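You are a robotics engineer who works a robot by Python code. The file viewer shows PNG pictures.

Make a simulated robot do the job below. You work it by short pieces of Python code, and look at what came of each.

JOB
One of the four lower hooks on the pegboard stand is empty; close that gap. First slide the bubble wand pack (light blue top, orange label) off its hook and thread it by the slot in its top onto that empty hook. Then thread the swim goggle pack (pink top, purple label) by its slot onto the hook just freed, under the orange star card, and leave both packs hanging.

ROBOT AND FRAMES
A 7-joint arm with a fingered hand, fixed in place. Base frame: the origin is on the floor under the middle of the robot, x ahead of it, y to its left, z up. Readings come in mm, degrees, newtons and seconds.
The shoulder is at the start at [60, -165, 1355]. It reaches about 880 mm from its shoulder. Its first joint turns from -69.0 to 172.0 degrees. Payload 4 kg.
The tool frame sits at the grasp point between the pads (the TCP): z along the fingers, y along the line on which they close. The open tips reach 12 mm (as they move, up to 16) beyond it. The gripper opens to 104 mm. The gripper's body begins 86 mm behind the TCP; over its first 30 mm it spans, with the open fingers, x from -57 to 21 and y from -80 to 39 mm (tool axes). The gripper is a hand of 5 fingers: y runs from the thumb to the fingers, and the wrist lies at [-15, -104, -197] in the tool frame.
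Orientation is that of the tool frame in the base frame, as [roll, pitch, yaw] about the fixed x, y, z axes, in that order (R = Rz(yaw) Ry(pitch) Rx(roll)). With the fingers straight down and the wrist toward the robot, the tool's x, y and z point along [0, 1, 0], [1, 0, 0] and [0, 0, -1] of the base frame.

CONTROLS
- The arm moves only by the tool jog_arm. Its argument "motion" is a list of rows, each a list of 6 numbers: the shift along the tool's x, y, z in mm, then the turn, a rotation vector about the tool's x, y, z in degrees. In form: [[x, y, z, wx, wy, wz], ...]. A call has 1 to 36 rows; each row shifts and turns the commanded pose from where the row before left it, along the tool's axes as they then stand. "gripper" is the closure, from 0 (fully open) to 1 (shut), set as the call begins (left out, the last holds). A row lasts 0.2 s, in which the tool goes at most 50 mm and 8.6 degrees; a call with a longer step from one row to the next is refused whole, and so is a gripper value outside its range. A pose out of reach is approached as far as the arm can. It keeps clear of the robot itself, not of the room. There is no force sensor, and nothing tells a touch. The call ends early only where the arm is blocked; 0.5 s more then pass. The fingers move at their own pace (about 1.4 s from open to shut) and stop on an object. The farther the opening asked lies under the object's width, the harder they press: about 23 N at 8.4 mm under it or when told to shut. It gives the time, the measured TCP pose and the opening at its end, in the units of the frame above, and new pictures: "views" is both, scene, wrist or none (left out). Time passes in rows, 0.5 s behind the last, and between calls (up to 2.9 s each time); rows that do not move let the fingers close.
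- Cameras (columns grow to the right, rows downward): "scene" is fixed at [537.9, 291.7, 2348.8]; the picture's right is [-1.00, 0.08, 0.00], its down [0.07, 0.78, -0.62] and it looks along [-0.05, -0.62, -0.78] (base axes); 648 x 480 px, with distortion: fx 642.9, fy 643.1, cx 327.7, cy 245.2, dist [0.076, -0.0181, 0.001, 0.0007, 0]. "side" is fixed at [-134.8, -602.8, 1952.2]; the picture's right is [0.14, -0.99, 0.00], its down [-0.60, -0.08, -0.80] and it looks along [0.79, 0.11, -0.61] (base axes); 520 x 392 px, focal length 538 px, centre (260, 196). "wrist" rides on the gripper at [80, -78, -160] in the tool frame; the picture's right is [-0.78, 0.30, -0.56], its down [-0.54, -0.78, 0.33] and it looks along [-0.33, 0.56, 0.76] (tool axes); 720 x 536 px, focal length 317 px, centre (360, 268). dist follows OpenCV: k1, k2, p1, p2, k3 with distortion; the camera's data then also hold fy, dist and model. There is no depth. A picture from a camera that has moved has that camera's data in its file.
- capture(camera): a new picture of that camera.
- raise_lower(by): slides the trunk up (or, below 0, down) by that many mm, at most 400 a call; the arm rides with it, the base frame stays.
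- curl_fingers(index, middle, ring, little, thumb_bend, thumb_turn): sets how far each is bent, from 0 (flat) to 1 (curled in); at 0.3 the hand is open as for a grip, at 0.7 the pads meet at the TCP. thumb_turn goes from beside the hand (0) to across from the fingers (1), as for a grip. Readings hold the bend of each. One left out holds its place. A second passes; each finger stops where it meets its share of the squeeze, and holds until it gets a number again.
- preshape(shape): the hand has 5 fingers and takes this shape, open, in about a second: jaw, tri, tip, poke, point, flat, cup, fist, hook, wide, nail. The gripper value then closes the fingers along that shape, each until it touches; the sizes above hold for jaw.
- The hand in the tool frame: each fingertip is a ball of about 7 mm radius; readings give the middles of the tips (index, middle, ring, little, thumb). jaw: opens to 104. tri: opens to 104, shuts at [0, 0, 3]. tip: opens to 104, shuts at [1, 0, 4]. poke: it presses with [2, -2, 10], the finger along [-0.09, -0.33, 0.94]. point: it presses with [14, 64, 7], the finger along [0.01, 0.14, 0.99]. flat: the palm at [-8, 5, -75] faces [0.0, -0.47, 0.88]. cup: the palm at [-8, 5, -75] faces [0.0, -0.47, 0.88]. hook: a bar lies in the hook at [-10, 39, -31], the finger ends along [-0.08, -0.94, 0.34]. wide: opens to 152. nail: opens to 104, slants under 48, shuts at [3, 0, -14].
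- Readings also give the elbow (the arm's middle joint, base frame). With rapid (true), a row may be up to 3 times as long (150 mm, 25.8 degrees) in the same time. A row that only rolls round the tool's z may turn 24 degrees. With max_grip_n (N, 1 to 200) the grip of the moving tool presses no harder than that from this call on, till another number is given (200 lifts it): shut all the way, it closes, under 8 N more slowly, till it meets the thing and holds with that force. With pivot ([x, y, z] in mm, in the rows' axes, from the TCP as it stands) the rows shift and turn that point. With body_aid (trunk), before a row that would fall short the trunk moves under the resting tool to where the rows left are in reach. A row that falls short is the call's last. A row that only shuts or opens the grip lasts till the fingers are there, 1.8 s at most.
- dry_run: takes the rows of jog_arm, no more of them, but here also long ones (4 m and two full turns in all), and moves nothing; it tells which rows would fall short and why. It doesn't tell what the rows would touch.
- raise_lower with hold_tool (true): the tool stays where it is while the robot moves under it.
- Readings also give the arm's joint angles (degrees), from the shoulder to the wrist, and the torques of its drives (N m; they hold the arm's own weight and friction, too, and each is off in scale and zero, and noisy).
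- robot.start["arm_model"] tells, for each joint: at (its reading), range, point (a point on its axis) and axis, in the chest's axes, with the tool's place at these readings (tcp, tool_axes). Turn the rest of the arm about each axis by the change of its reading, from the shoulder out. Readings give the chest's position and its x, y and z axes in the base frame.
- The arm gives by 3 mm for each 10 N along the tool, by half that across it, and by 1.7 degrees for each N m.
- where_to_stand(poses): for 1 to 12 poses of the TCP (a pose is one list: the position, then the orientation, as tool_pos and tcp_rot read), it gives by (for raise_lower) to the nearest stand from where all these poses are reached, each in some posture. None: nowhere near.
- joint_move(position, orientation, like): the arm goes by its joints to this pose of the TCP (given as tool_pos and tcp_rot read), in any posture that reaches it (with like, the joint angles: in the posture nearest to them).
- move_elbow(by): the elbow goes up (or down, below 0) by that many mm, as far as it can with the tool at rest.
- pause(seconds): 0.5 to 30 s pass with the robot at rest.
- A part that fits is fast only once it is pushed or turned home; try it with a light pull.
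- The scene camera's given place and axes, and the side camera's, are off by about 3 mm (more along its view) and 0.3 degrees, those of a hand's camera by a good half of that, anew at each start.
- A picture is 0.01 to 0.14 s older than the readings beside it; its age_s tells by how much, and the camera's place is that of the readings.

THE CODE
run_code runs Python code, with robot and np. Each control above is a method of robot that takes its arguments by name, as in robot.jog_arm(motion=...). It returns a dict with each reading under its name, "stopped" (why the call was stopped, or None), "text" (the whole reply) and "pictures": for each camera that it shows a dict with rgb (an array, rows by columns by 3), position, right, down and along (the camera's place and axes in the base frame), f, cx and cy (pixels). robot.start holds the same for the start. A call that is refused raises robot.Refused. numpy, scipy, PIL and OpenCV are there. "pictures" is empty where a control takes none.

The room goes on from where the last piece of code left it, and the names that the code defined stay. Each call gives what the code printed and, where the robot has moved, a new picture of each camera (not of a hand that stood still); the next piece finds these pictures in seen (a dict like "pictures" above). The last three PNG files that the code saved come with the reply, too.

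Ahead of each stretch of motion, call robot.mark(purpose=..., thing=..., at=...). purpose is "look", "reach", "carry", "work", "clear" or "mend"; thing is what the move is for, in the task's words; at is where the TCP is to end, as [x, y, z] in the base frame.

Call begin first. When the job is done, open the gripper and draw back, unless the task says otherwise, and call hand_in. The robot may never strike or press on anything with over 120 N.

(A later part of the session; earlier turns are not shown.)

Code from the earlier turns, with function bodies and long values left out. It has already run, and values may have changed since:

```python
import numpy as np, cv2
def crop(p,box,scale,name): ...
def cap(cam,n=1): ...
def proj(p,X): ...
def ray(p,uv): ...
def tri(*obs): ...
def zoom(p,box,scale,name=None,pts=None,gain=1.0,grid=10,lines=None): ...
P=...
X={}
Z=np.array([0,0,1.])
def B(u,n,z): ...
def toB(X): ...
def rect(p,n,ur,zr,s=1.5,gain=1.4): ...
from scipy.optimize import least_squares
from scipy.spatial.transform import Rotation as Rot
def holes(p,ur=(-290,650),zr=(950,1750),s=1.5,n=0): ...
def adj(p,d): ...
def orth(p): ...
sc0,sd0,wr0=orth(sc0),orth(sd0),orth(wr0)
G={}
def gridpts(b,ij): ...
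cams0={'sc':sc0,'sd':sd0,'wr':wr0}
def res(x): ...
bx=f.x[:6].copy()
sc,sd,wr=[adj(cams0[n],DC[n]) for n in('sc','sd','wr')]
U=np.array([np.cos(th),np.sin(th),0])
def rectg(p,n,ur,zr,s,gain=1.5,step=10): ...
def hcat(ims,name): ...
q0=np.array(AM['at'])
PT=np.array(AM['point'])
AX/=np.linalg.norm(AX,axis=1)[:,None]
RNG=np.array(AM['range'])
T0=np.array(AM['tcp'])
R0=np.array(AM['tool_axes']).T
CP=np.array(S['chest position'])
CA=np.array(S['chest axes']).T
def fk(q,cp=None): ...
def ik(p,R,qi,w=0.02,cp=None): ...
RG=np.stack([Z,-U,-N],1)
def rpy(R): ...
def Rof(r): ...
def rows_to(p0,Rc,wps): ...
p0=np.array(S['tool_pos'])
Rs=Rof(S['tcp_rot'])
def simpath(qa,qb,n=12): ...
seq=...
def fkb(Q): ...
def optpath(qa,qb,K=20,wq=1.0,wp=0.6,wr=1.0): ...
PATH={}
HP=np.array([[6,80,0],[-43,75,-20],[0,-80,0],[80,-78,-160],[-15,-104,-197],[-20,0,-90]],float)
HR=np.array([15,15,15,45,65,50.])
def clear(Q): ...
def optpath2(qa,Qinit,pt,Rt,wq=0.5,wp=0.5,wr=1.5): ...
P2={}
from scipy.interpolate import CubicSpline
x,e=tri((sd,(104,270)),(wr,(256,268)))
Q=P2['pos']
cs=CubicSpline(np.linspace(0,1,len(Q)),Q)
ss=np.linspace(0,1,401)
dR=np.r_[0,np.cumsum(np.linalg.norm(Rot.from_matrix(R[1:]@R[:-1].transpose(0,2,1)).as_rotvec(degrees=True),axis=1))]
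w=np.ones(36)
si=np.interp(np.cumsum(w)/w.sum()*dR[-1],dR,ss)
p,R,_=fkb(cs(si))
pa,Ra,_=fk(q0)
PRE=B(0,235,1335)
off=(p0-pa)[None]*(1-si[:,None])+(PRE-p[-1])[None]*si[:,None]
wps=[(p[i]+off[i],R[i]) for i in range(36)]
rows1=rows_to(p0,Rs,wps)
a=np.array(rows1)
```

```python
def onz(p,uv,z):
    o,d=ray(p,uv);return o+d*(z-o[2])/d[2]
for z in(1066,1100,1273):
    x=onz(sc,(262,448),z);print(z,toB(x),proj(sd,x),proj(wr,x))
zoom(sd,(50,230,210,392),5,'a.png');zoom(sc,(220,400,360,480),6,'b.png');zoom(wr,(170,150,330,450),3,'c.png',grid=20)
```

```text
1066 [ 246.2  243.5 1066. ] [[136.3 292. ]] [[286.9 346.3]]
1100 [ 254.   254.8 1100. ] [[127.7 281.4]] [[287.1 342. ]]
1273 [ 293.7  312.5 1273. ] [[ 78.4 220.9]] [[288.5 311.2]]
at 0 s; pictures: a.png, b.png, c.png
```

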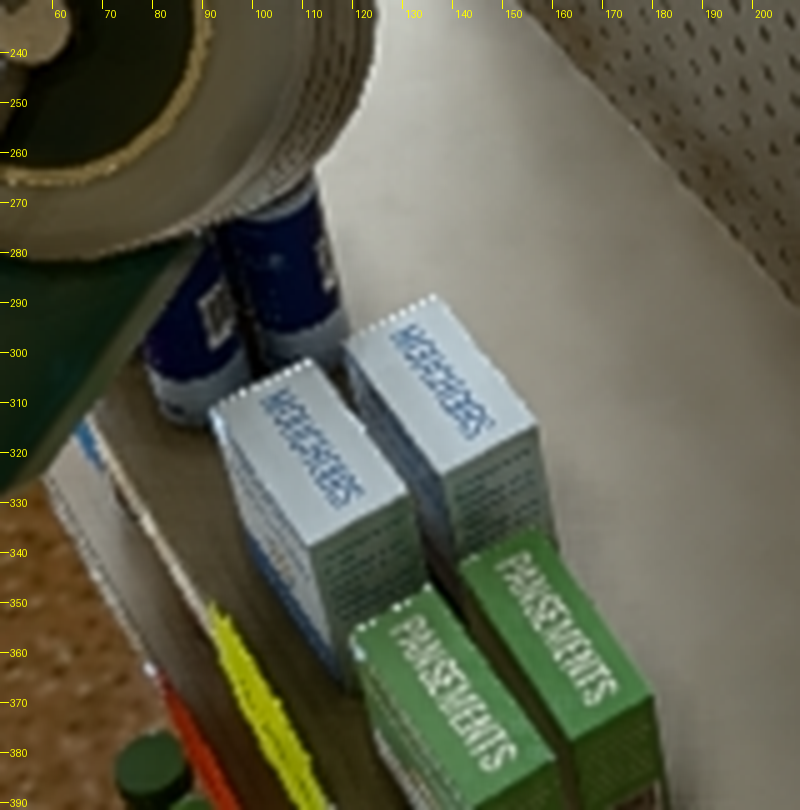

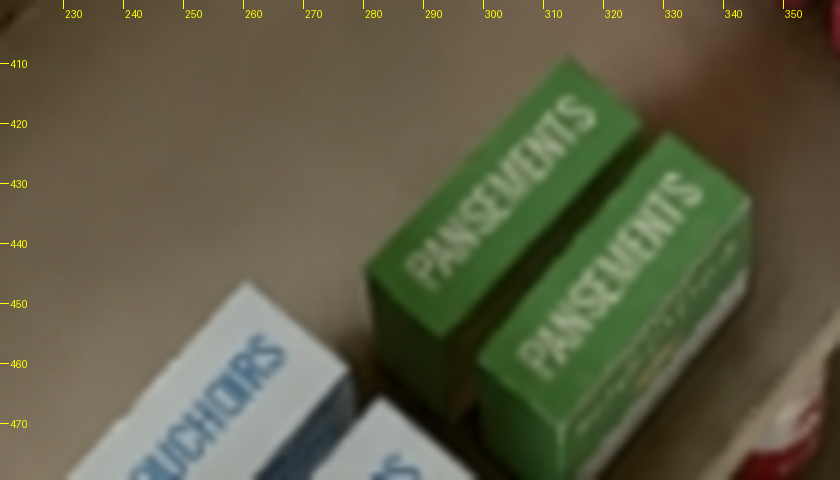

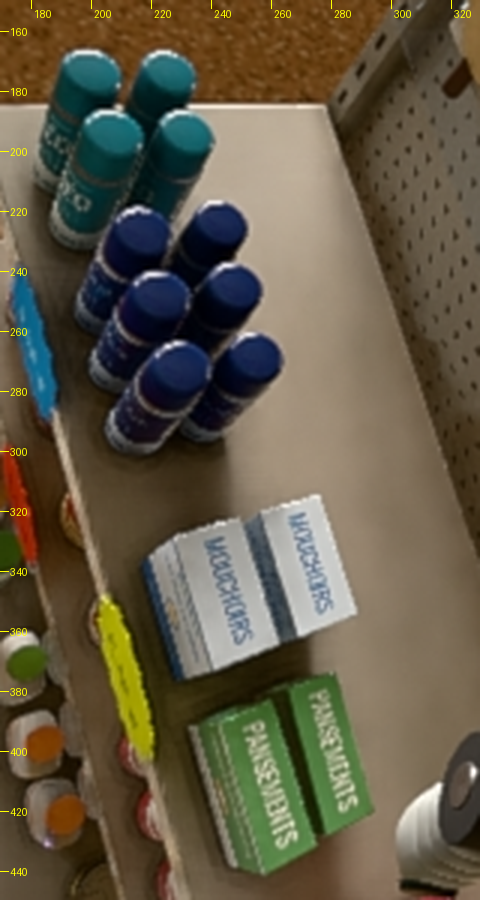

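```python
print(toB(tri((sc,(260.7,446)),(sd,(157,315)))[0]))
def show(r):
    print('stopped',r['stopped'],'t',r['time_s'],'B',toB(r['tool_pos']),'rot err',Rot.from_matrix(RG.T@Rof(r['tcp_rot'])).as_rotvec(degrees=True),'open',r['opening'])
    print('q',r['joint angles'],'bend',r['bend'],'tips',r['fingertips'],'chest',r['chest position'])
robot.mark(purpose='reach',thing='bubble wand pack',at=[float(v) for v in B(0,124,1335)])
r=robot.jog_arm(motion=rows1,gripper=0)
show(r);print(r['text'])
cmdP,cmdR=PRE.copy(),RG.copy()
```

```text
[226.8 212.7 986.7]
stopped None t 8.4 B [  -1.   235.9 1336.3] rot err [-0.1 -0.1 -0. ] open 103.7
q [24.9, 13.1, -3.8, 125.5, 105.4, 96.4, -58.0] bend [0.3, 0.3, 0.3, 0.3, 0.3, 0.97] tips [[5.8, 58.2, 2.6], [-11.0, 59.0, 3.7], [-28.0, 58.8, -0.2], [-43.4, 56.9, -18.6], [0.4, -58.8, 2.0]] chest [3.1, -2.8, 1354.2]
time_s: 8.4
tool_pos: [463.4, -401.1, 1336.3]
tcp_rot: [175.8, -89.9, -40.9]
opening: 103.7
shape: jaw
bend: [0.3, 0.3, 0.3, 0.3, 0.3, 0.97]
fingertips: [[5.8, 58.2, 2.6], [-11.0, 59.0, 3.7], [-28.0, 58.8, -0.2], [-43.4, 56.9, -18.6], [0.4, -58.8, 2.0]]
joint angles: [24.9, 13.1, -3.8, 125.5, 105.4, 96.4, -58.0]
joint torques: [15.99, 4.76, -0.53, 5.09, -0.86, -0.79, 0.07]
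elbow: [216.7, -238.2, 1061.2]
joints allow a turn about the tool's z of: [150.0, -160.0]
trunk travel left (down, up): [-850.0, 60.0]
chest position: [3.1, -2.8, 1354.2]
chest axes: [[1.0, 0.0, -0.0019], [0.0, 1.0, 0.0023], [0.0019, -0.0023, 1.0]]
at 8 s; pictures: scene, wrist, side
```

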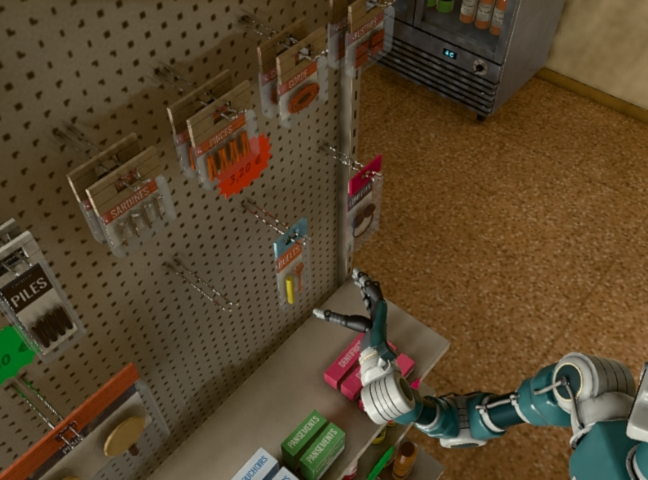

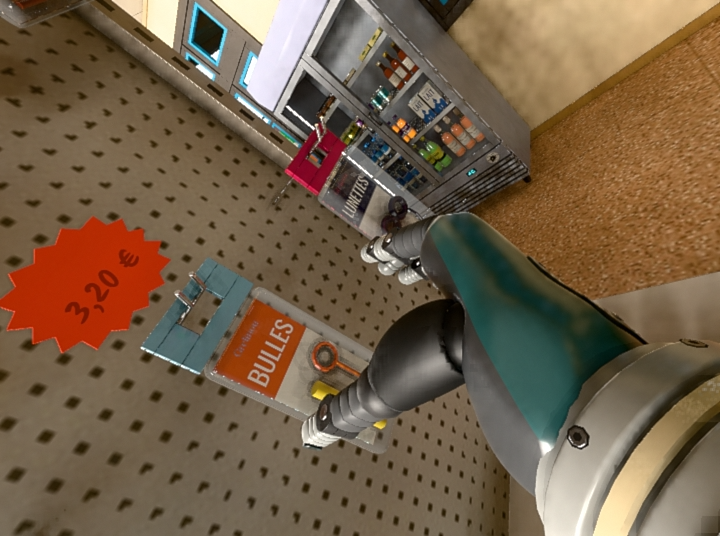

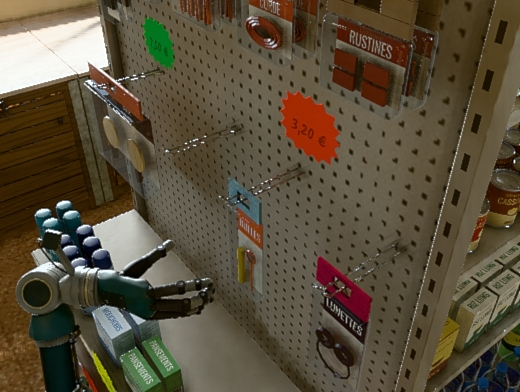

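```python
wr1=orth(cap('wrist',4)); sc1=orth(cap('scene',4)); sd1=orth(cap('side',4))
R1=Rof(r['tcp_rot']);p1=np.array(r['tool_pos'])
def adjw(p,d):
    # wrist camera offset in its own axes
    M=np.stack([p['right'],p['down'],p['along']],1)
    return adj(p,np.r_[M@d[:3],M@d[3:]])
def gridobs(p,ur=(-290,650),zr=(1000,1700)):
    o,uv=holes(p,ur=ur,zr=zr)
    g0=toB(gp0)
    ij=np.stack([(o[:,0]-g0[0])/bx[4],(o[:,1]-g0[2])/bx[5]],1)
    ok=np.abs(ij-np.round(ij)).max(1)<0.25
    return np.round(ij[ok]),uv[ok]
th_old=np.radians(44.9);gp0=np.array([631,-564.5,0.])+bx[0]*np.array([np.cos(th_old),np.sin(th_old),0])+bx[1]*np.array([-np.sin(th_old),np.cos(th_old),0])+bx[2]*Z
print(toB(gp0))
WV=[(wr0,G['wr']),(wr1,gridobs(wr1))];print(len(WV[1][1][0]))
def calib():
    def res(x):
        r=[]
        for i,nm in enumerate(('sc','sd')):
            d=x[6+6*i:12+6*i];q=adj(cams0[nm],d)
            r.append(((proj(q,gridpts(x,G[nm][0]))-G[nm][1])/0.35).ravel())
            r.append(d[:3]/3); r.append(d[3:]/0.3)
        d=x[18:24];r.append(d[:3]/1.7);r.append(d[3:]/0.17)
        for k,(p,(ij,uv)) in enumerate(WV):
            e=x[24+6*k:30+6*k]
            r.append(((proj(adj(adjw(p,d),e),gridpts(x,ij))-uv)/0.5).ravel());r.append(e[:3]/0.5);r.append(e[3:]/0.08)
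        r.append([(x[4]-x[5])/0.05])
        return np.concatenate(r)
    x0=np.r_[toB(gp0),45.03,27.93,27.93,np.zeros(18+6*len(WV))]
    f=least_squares(res,x0,loss='soft_l1',f_scale=2)
    np.set_printoptions(precision=2)
    print(f.x[:6],np.sqrt(np.diag(np.linalg.inv(f.jac.T@f.jac)))[:6]);print(f.x[6:].reshape(-1,6))
    return f.x
xc=calib()
tips=np.array(r['fingertips'])@R1.T+p1
scA,sdA,wrA=adj(sc1,xc[6:12]),adj(sd1,xc[12:18]),adj(adjw(wr1,xc[18:24]),xc[30:36])
hcat([zoom(scA,(300,255,400,345),7,pts=proj(scA,tips),gain=1.5),zoom(sdA,(140,225,230,325),7,pts=proj(sdA,tips),gain=1.5)],'a.png')
rectg(wrA,122,(-70,70),(1190,1460),4,gain=1.2).save('b.png')
zoom(wrA,(130,240,290,400),6,'c.png',gain=1.2)
```

```text
[ 145.    -0.  1348.7]
176
[ 144.44   -1.64 1346.6    45.12   28.03   28.03] [0.86 1.51 1.24 0.08 0.05 0.05]
[[-0.74 -0.98  0.84 -0.26 -0.14  0.1 ]
 [-3.34 -5.04 -2.25  0.14 -0.02  0.04]
 [-1.43  0.27 -0.91  0.07  0.15 -0.06]
 [ 0.08 -0.08 -0.15  0.01  0.05  0.06]
 [ 0.03  0.22  0.19  0.07 -0.01 -0.08]]
at 8 s; pictures: a.png, b.png, c.png
```

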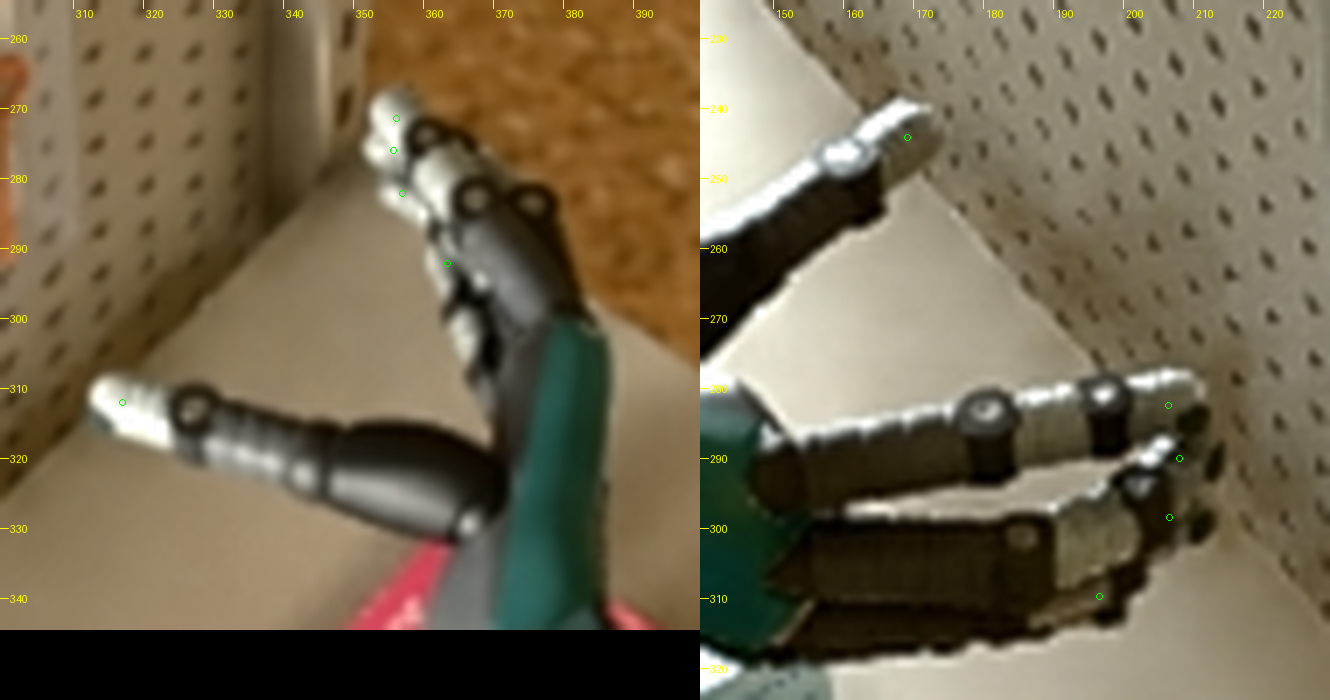

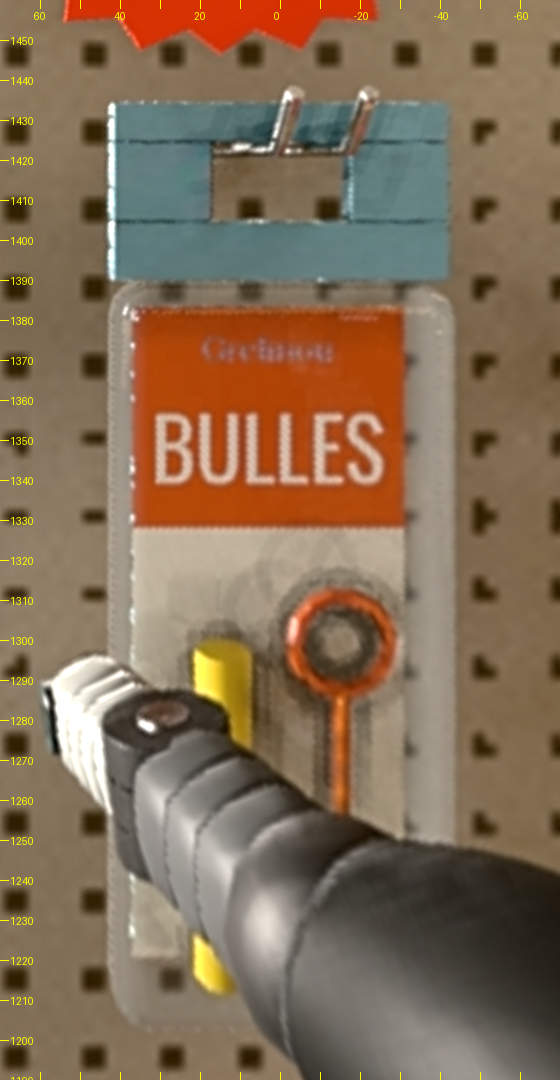

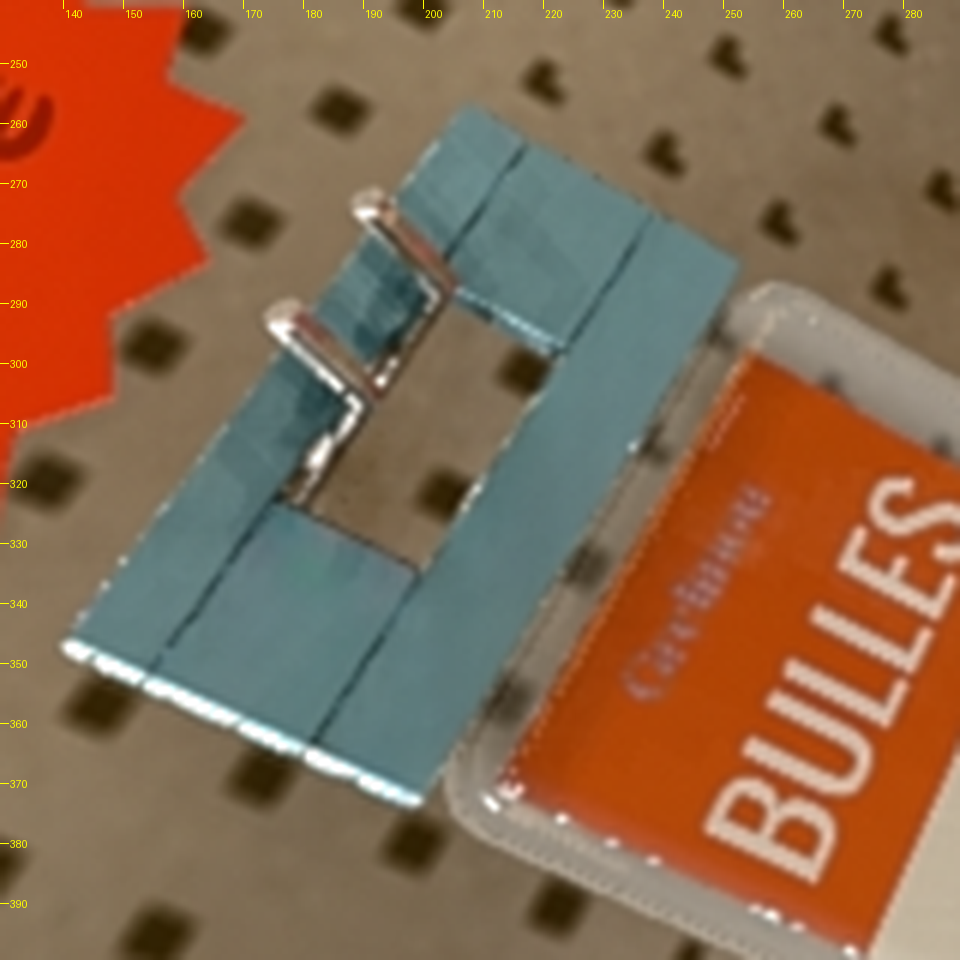

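```python
sc,sd=adj(sc0,xc[6:12]),adj(sd0,xc[12:18])
np.set_printoptions(precision=1)
def onplane(p,uv,P0,n):
    o,d=ray(p,uv);return o+d*((P0-o)@n)/(d@n)
def toT(x,p=p1,R=R1): return (x-p)@R
for nm,uv,xx in(('th tip',(317,312),0),('th end',(312.5,310),0),('th ip',(327,313.5),8),('th ip in',(328,309.3),0),('th in2',(338,312),0),('th mp',(345,322),8),('th in3',(356,314.7),0),('ix tip',(356,271),6),('ix dip',(360.5,274),14),('ix pip',(367.5,283),15),('ix in',(353,274),6),('ix in2',(361,285),6),('ix mcp',(377,303),15)):
    print(nm,toT(onplane(scA,uv,p1+xx*R1[:,0],R1[:,0])))
for k,(a,b) in P.items():
    X[k],e=tri((sc,a),(sd,b)); print(k,toB(X[k]),np.round(e,1))
for k,c in(('B_Lt',(177.3,292.3)),('B_Rt',(191.7,273.7))):
    x,e=tri((sc,P[k][0]),(sd,P[k][1]),(wrA,c));print(k,toB(x),np.round(e,1))
for k,c,u in(('Lk',(189.8,306.8),8),('Rk',(203,287.5),-8)):
    print(k,toB(onplane(wrA,c,B(u,0,0),U)))
x,e=tri((sc,P['Bp_ring'][0]),(sd,P['Bp_ring'][1]),(wrA,proj(wrA,B(-15.3,122,1299.5))[0]));print('ring',toB(x),e)
print('wrist cam',toB(wrA['position']))
sc=dict(sc);sd=dict(sd)
hcat([rectg(p,120,(-60,60),(1370,1450),4) for p in(sc,sd,wrA)],'a.png')
rectg(wrA,122,(-310,-150),(1260,1460),4,gain=1.2).save('b.png')
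```

```text
th tip [  0.  -58.6   2.2]
th end [  0.  -60.7  11.5]
th ip [  8.  -52.9 -17.5]
th ip in [  0.  -40.8  -9.6]
th in2 [ -0.  -33.3 -27.7]
th mp [  8.  -45.6 -54.5]
th in3 [  0.  -16.2 -56.9]
ix tip [ 6.  58.7  3.5]
ix dip [ 14.   53.9 -11.1]
ix pip [ 15.   45.4 -34.8]
ix in [ 6.  49.3  3.4]
ix in2 [  6.   39.  -24.6]
ix mcp [ 15.   21.1 -76.3]
E_Lb [ 195.5   -2.  1421.7] [0.1 0.1]
E_Lk [ 196.4  147.3 1421.2] [2.2 2.2]
E_Lt [ 194.7  160.  1431.7] [0.1 0.1]
E_Rb [ 179.2   -0.9 1421.5] [0.2 0.2]
E_Rk [ 179.8  146.8 1421.1] [0.3 0.3]
E_Rt [ 179.1  159.8 1432.7] [0.5 0.5]
B_Lb [   6.8   -3.  1422.2] [0.6 0.6]
B_Lt [   7.8  160.4 1434.9] [0.2 0.2]
B_Rb [  -9.3   -3.5 1422. ] [0.1 0.1]
B_Rt [  -7.3  159.1 1434.1] [0.3 0.3]
Bp_TL [  41.   119.6 1433.8] [1.4 1.4]
Bp_TR [ -43.   121.  1435.7] [0.3 0.3]
Bp_hR [ -41.9  120.9 1388.7] [0.9 0.9]
Bp_yt [  13.5  119.  1294.4] [0.5 0.5]
Bp_yb [  15.6  119.  1210.7] [0.1 0.1]
Bp_ring [ -16.   119.  1297.5] [0.5 0.5]
Bp_wb [ -16.3  119.5 1213.5] [0.5 0.5]
G_Lb [-222.6   -1.7 1412.7] [0.3 0.3]
G_Rb [-237.9   -1.  1414.1] [0.6 0.6]
G_Lt [-219.2  159.4 1423. ] [0.8 0.8]
G_Rt [-235.9  159.  1423.2] [0.3 0.3]
Gp_TL [-180.3  119.2 1424. ] [0.9 0.9]
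Gp_TR [-280.2  121.  1424.3] [0.8 0.8]
Gp_hL [-180.7  120.1 1379.5] [0.5 0.5]
Gp_hR [-279.9  120.3 1378.2] [0.1 0.1]
B_Lt [   7.8  160.2 1434.4] [0.3 0.4 0.4]
B_Rt [  -7.8  159.3 1434. ] [0.6 0.4 0.7]
Lk [   8.   143.9 1422.5]
Rk [  -8.   147.1 1422.6]
ring [ -16.1  119.1 1297.9] [0.6759887395764469, 0.42309924184339126, 0.3415962945546125]
wrist cam [  78.2  396.6 1419.9]
at 8 s; pictures: a.png, b.png
```

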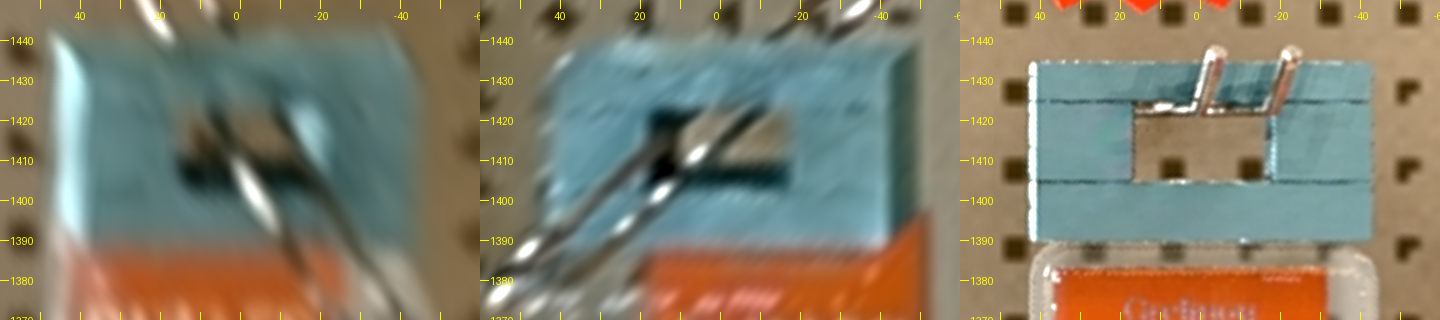

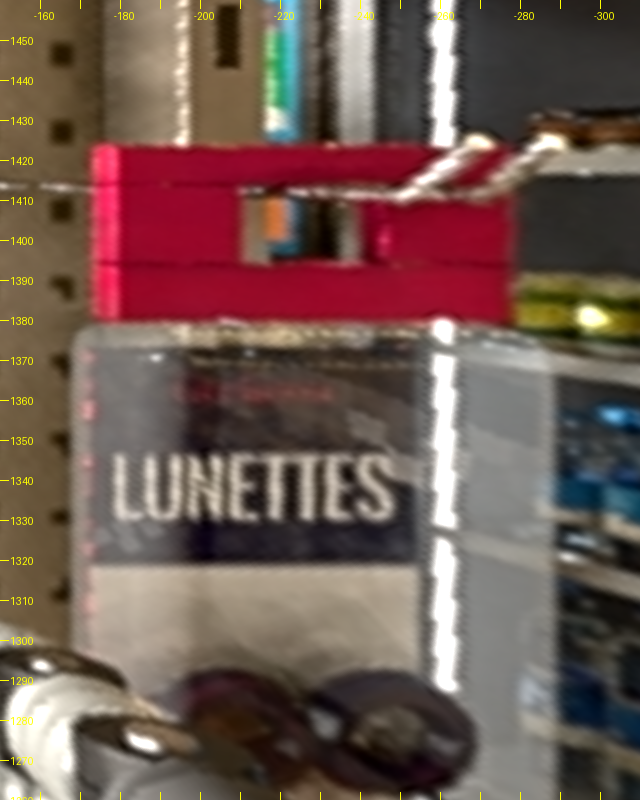

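```python
def meas(r): return np.array(r['tool_pos']),Rof(r['tcp_rot'])
def go(pts,gripper=None,R=None,**kw):
    """pts: list of board-frame TCP aims, taken relative to the last measured pose"""
    global r
    p,_=meas(r)
    rows=rows_to(p,RG,[(B(*q),RG) for q in pts])
    if gripper is not None: kw['gripper']=gripper
    r=robot.jog_arm(motion=rows,**kw);show(r);return r
def line(a,b,n,ease=True):
    s=np.arange(1,n+1)/n
    if ease: s=0.5*s+0.5*(3*s**2-2*s**3)
    return [np.array(a,float)+(np.array(b,float)-a)*t for t in s]
cur=toB(r['tool_pos'])
s=np.array([0.14,0.36,0.58,0.76,0.89,0.965,1])
go([cur+(np.array([-0.3,125,1336])-cur)*t for t in s])
wr2=orth(cap('wrist',2));sc2=orth(cap('scene',4));sd2=orth(cap('side',4))
def fixw(p): return adjw(p,xc[18:24])
def fixs(p): return adj(p,xc[6:12])
def fixd(p): return adj(p,xc[12:18])
hcat([zoom(fixs(sc2),(255,205,345,320),7,gain=1.5),zoom(fixd(sd2),(200,170,290,305),6,gain=1.5)],'a.png')
rectg(fixw(wr2),121.5,(-70,70),(1260,1460),5,gain=1.2).save('b.png')
```

```text
stopped None t 10.2 B [  -0.3  123.7 1336. ] rot err [-0.1 -0.1 -0. ] open 103.7
q [32.8, 17.2, 3.2, 106.4, 113.4, 86.7, -49.3] bend [0.3, 0.3, 0.3, 0.3, 0.3, 0.97] tips [[5.8, 58.2, 2.6], [-11.0, 59.0, 3.7], [-28.0, 58.8, -0.2], [-43.4, 56.9, -18.6], [0.4, -58.8, 2.0]] chest [3.1, -3.2, 1353.5]
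at 10 s; pictures: scene, wrist, side, a.png, b.png
```

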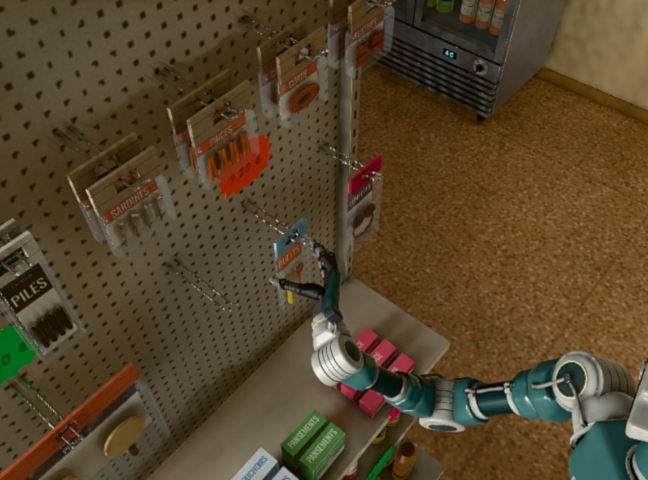

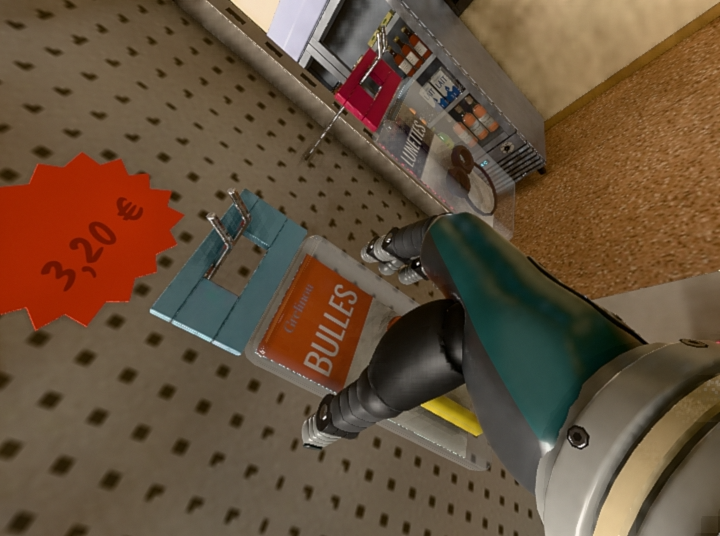

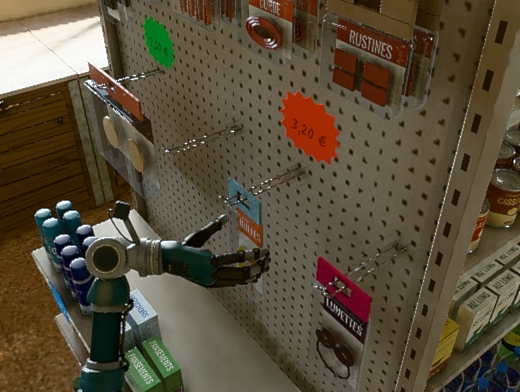

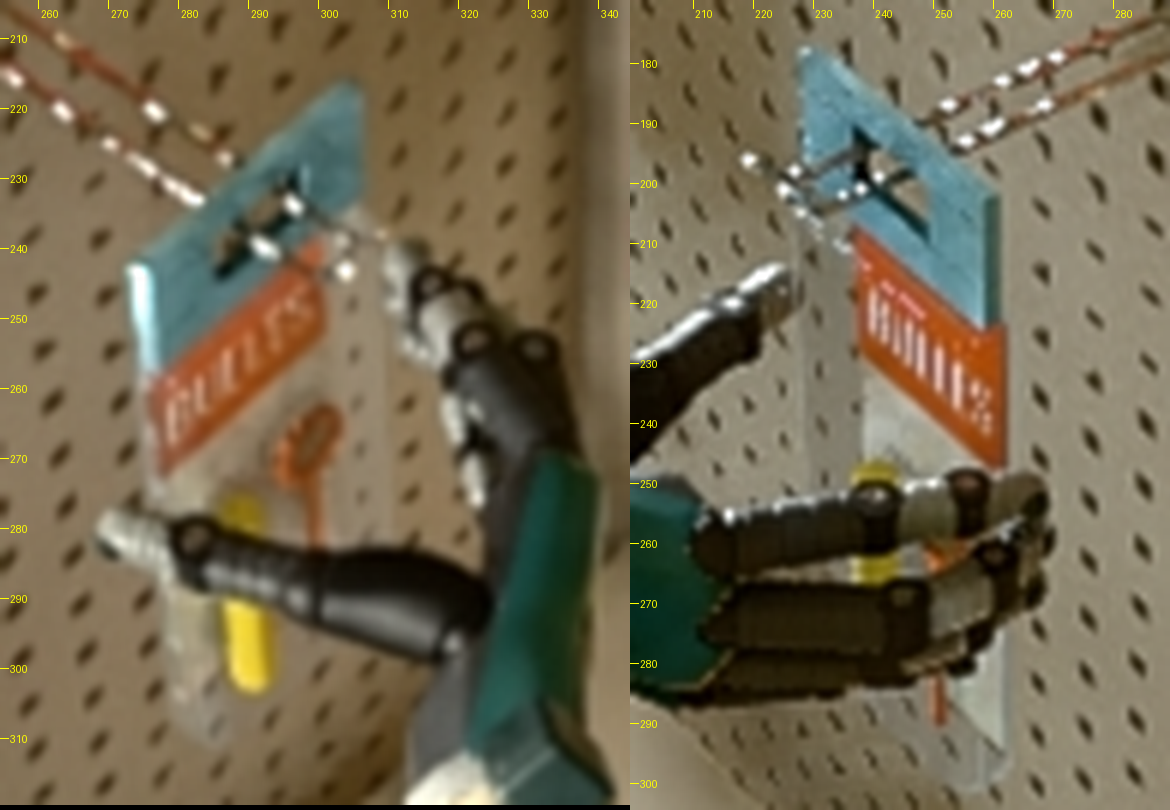

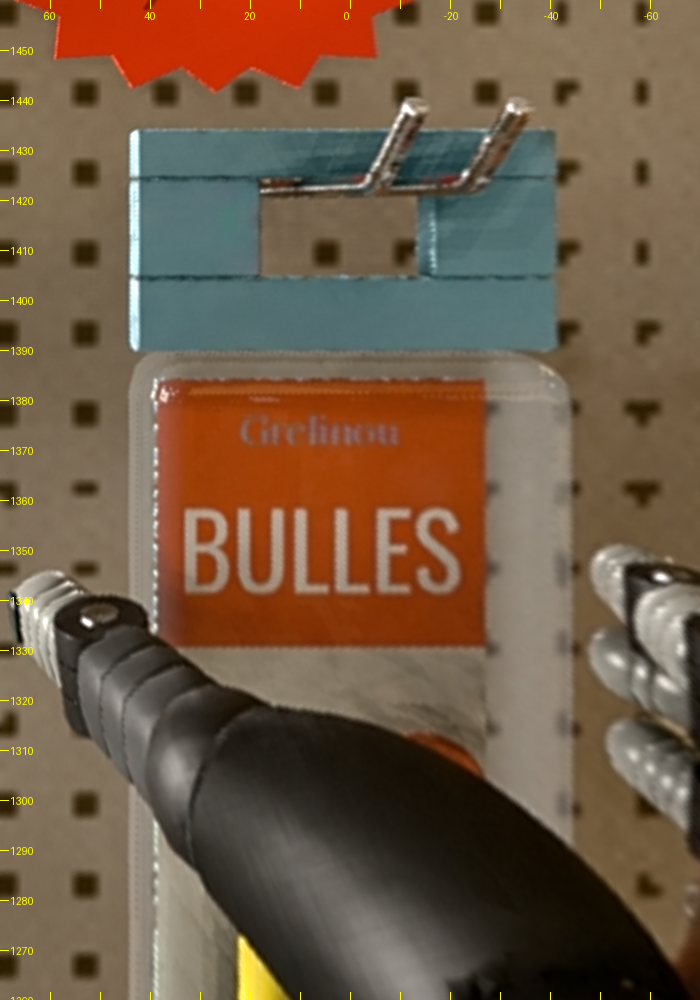

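```python
r=robot.jog_arm(motion=[[0,0,0,0,0,0]],gripper=0.29,max_grip_n=15);show(r)
def look(n=121.5,ur=(-70,70),zr=(1260,1460),sb=(255,205,345,320),db=(200,170,290,305)):
    global w_,s_,d_
    w_=fixw(orth(cap('wrist',2)));s_=fixs(orth(cap('scene',4)));d_=fixd(orth(cap('side',4)))
    hcat([zoom(s_,sb,6,gain=1.5),zoom(d_,db,6,gain=1.5)],'a.png')
    rectg(w_,n,ur,zr,5,gain=1.2).save('b.png')
look()
```

```text
stopped None t 11.5 B [   1.3  124.4 1336.4] rot err [-0.  -0.1 -0.1] open 82.6
q [32.7, 17.2, 3.2, 106.5, 113.4, 86.7, -49.4] bend [0.39, 0.39, 0.4, 0.43, 0.39, 0.98] tips [[5.9, 47.0, 4.0], [-11.2, 48.1, 3.6], [-27.6, 47.0, 0.4], [-41.9, 45.2, -13.3], [0.8, -47.9, 3.1]] chest [3.0, -3.0, 1353.5]
at 11 s; pictures: scene, wrist, side, a.png, b.png
```

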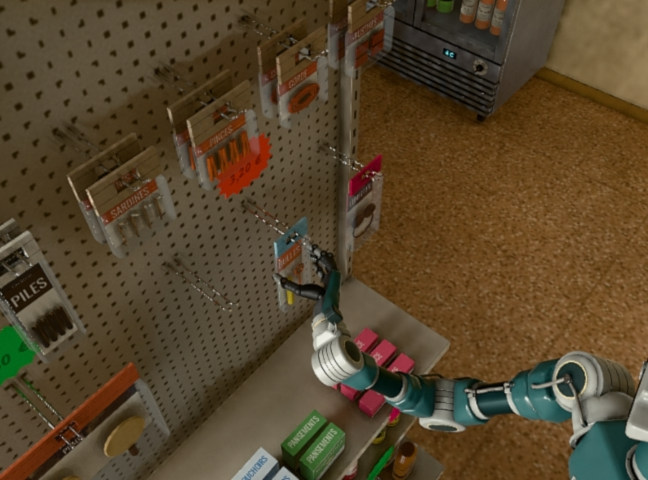

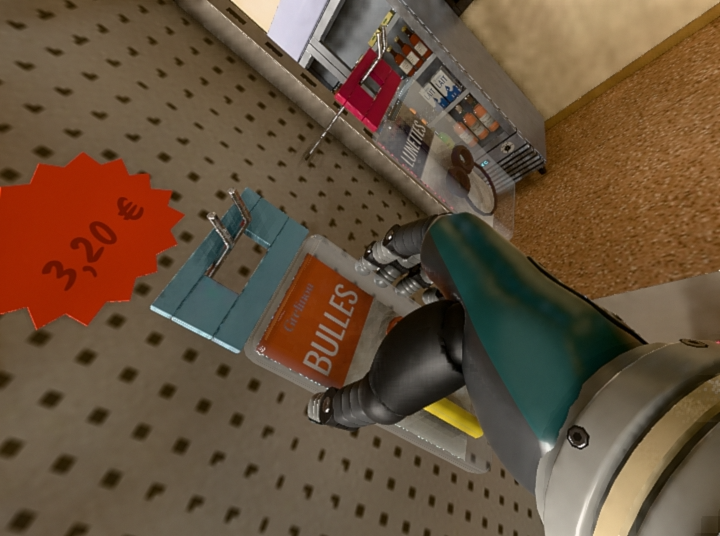

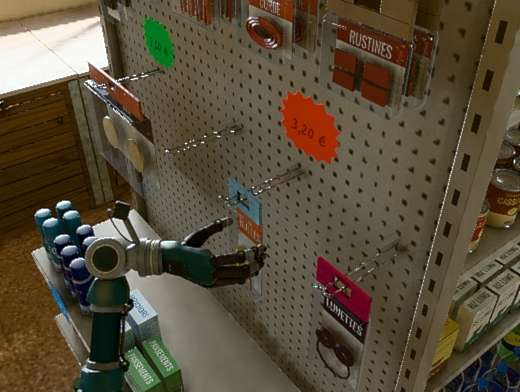

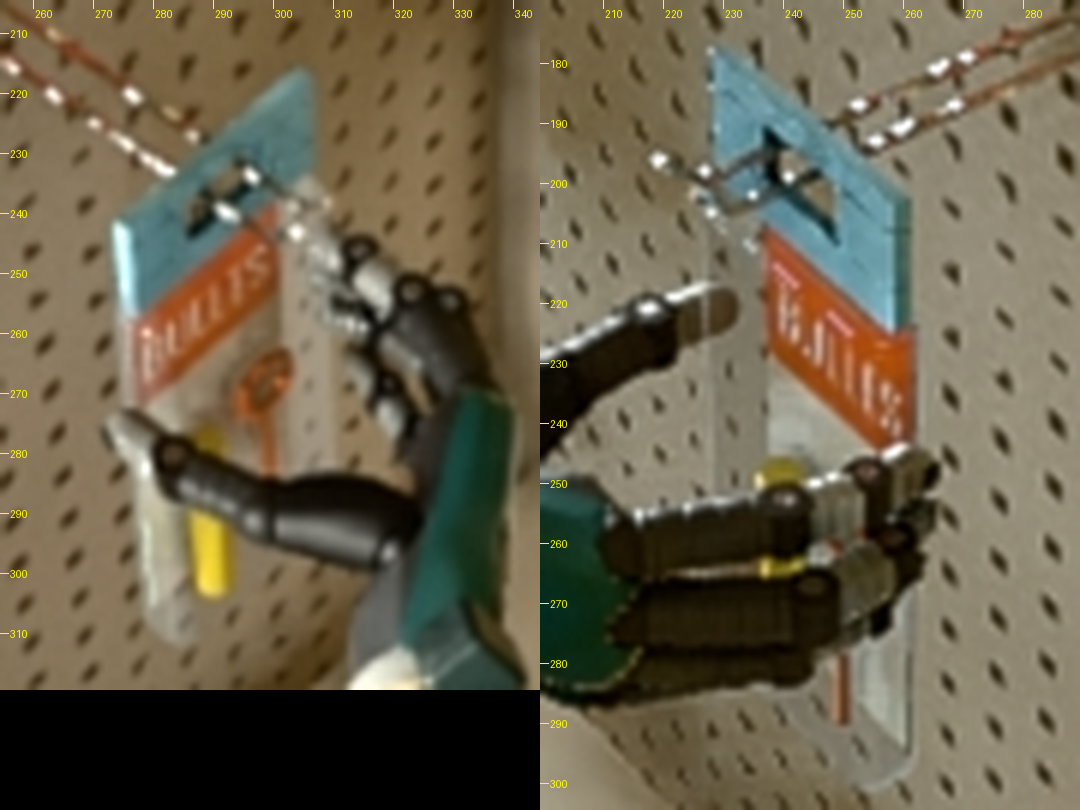

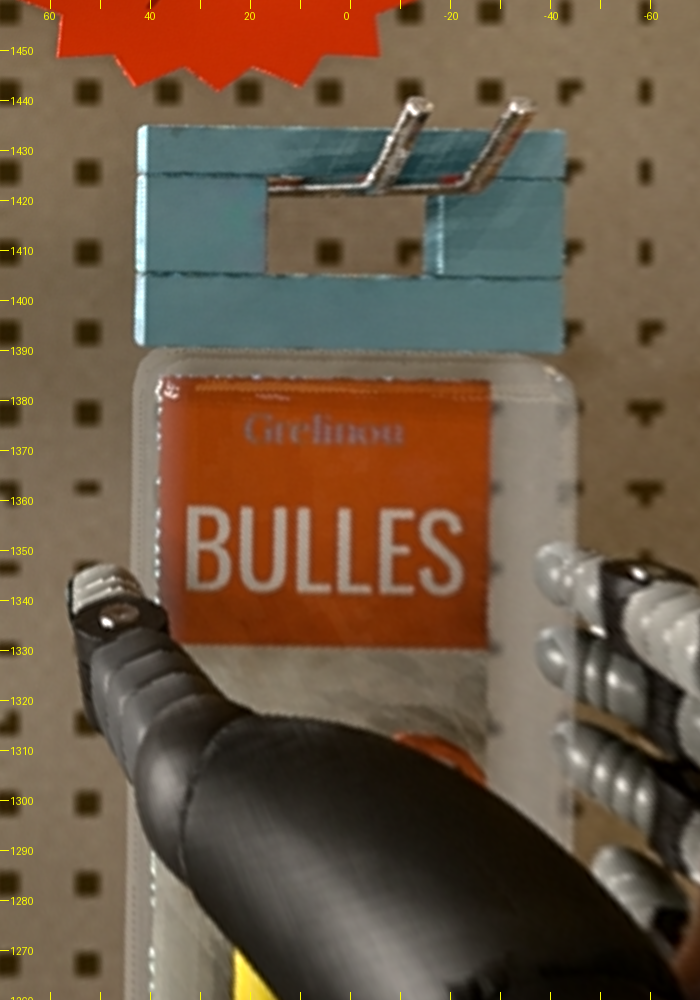

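```python
C=np.array([0.2,124.4,1336.1])
def path(pts,gripper=None,**kw):
    """pts: board-frame TCP aims; rows are steps from the tracked commanded place C"""
    global r,C
    rows=rows_to(B(*C),RG,[(B(*q),RG) for q in pts])
    assert np.linalg.norm(np.array(rows)[:,:3],axis=1).max()<=50
    if gripper is not None: kw['gripper']=gripper
    r=robot.jog_arm(motion=rows,**kw);C=np.array(pts[-1],float);show(r);print('meas-cmd',toB(r['tool_pos'])-C);return r
def test(pts): print(robot.dry_run(motion=rows_to(B(*C),RG,[(B(*q),RG) for q in pts]))['text'])
off=[(0,0.5,4),(0,5,7.5),(0,13,8),(0,21,8.3),(0,28.5,10),(0,35,14),(0,42,18.5),(0,51,20.5),(0,63,21),
     (5,75,21),(20,83,21),(48,87,20.5),(84,88,20),(120,87,19.5),(152,84,19),(174,78,19),(184,72,19),(187.4,68,19)]
pts=[C+np.array(o) for o in off]
test(pts)
robot.mark(purpose='carry',thing='bubble wand pack',at=[float(v) for v in B(187.5,110,1336)])
path(pts)
look(n=C[1]-3,ur=(120,260),zr=(1300,1480),sb=(185,270,285,380),db=(115,115,205,235))
```

```text
every row is in reach
fingertips at the last pose, as now bent (base frame): [[597.0, -334.0, 1361.0], [596.0, -334.0, 1344.0], [594.0, -331.0, 1327.0], [586.0, -320.0, 1313.0], [663.0, -266.0, 1356.0]]
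stopped None t 15.5 B [ 189.3  193.4 1354.6] rot err [-0.1  0.  -0. ] open 82.5
q [47.3, 0.2, -14.5, 87.1, 96.5, 98.7, -42.9] bend [0.39, 0.39, 0.39, 0.43, 0.39, 0.99] tips [[5.9, 47.0, 4.0], [-11.2, 48.1, 3.6], [-26.5, 46.8, 0.0], [-41.9, 45.2, -13.3], [0.4, -46.7, 3.7]] chest [4.2, -3.0, 1355.9]
meas-cmd [ 1.7  1.  -0.5]
at 16 s; pictures: scene, wrist, side, a.png, b.png
```

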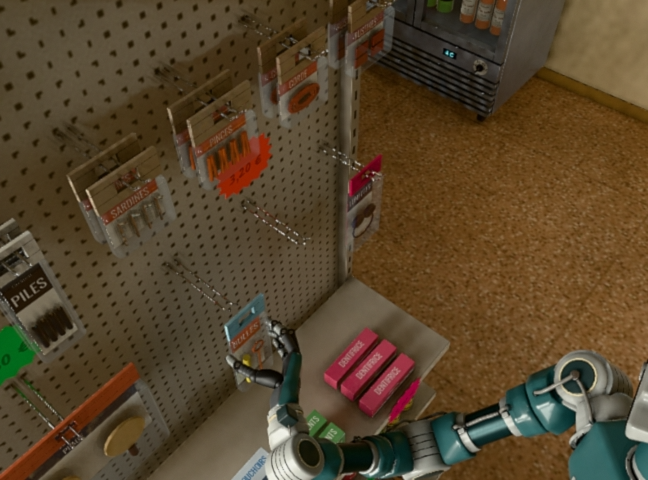

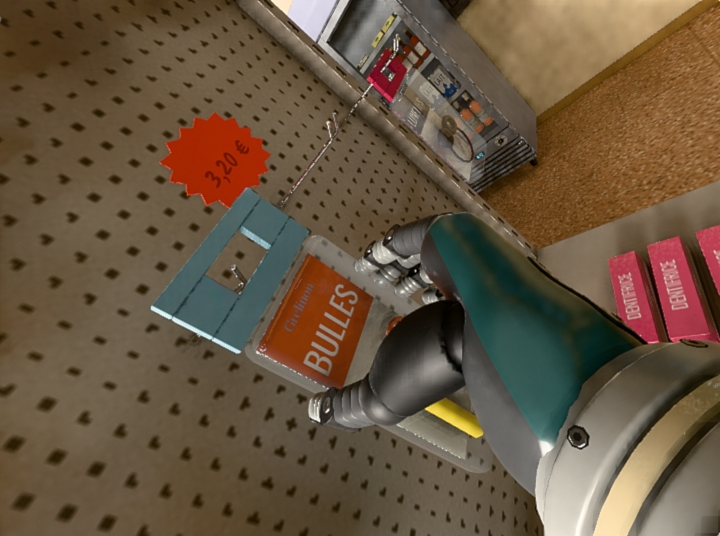

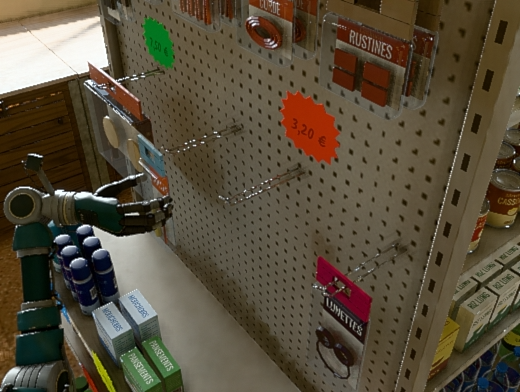

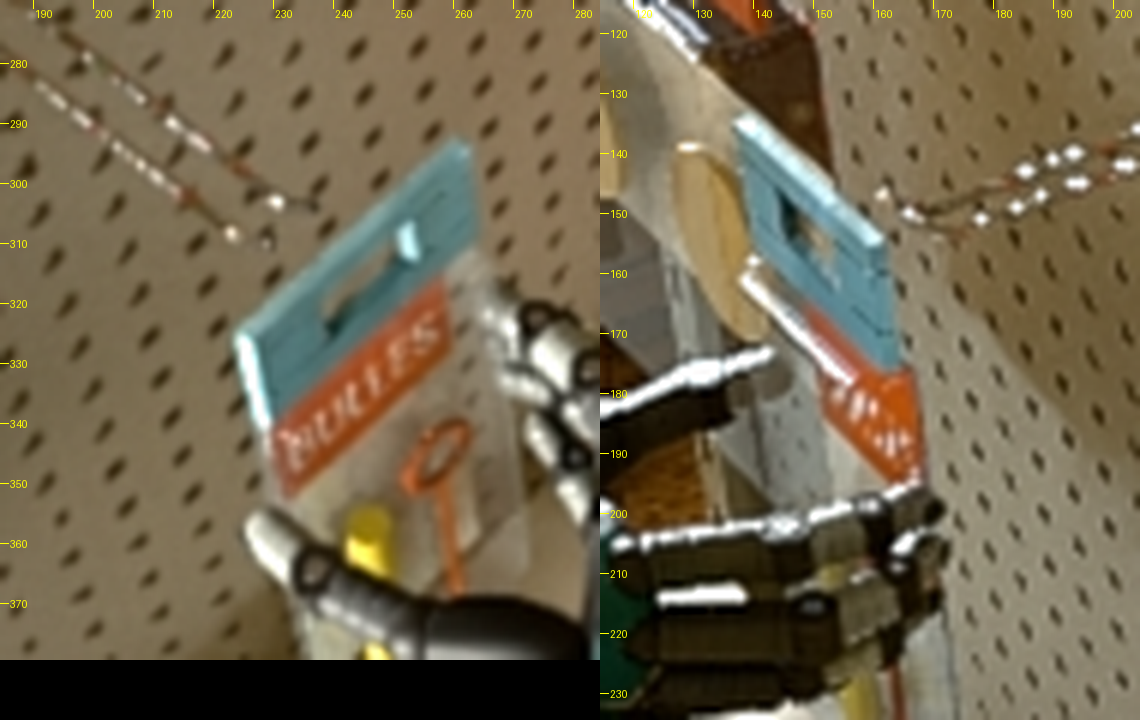

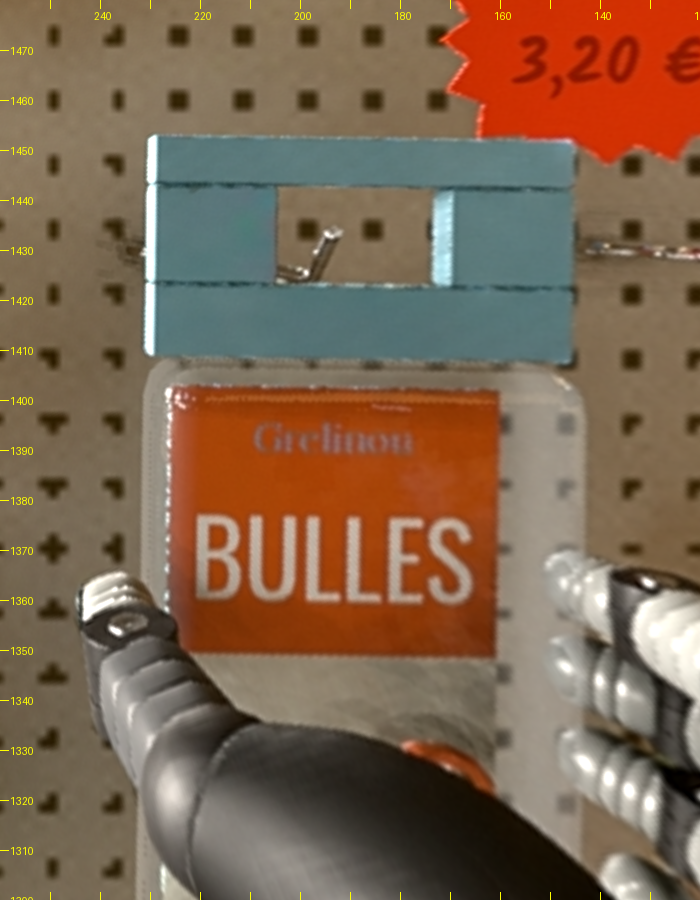

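```python
off=[(0.4,-8,0.3),(0.7,-17,0.3),(0.7,-25,-1),(0.7,-31,-4.5),(0.7,-37,-8.5),(0.7,-44,-11),(0.7,-54,-11.5),(0.7,-64,-11.7),(0.7,-71,-13),(0.7,-74,-16),(0.7,-74.5,-18.8)]
pts=[C+np.array(o) for o in off]
robot.mark(purpose='carry',thing='bubble wand pack',at=[float(v) for v in B(*pts[-1])])
path(pts)
look(n=C[1]-3,ur=(120,260),zr=(1300,1480),sb=(170,255,270,365),db=(145,115,235,235))
```

```text
stopped None t 18.0 B [ 189.1  118.3 1335.8] rot err [-0.1 -0.1 -0. ] open 81.8
q [52.0, 3.7, -10.8, 73.6, 101.1, 92.8, -34.1] bend [0.39, 0.39, 0.4, 0.43, 0.39, 0.98] tips [[6.0, 47.1, 5.5], [-10.1, 47.0, 4.2], [-27.8, 47.0, 0.1], [-41.9, 45.2, -13.3], [-0.6, -48.3, 3.0]] chest [4.0, -3.1, 1354.3]
meas-cmd [ 0.8  0.4 -0.5]
at 18 s; pictures: scene, wrist, side, a.png, b.png
```

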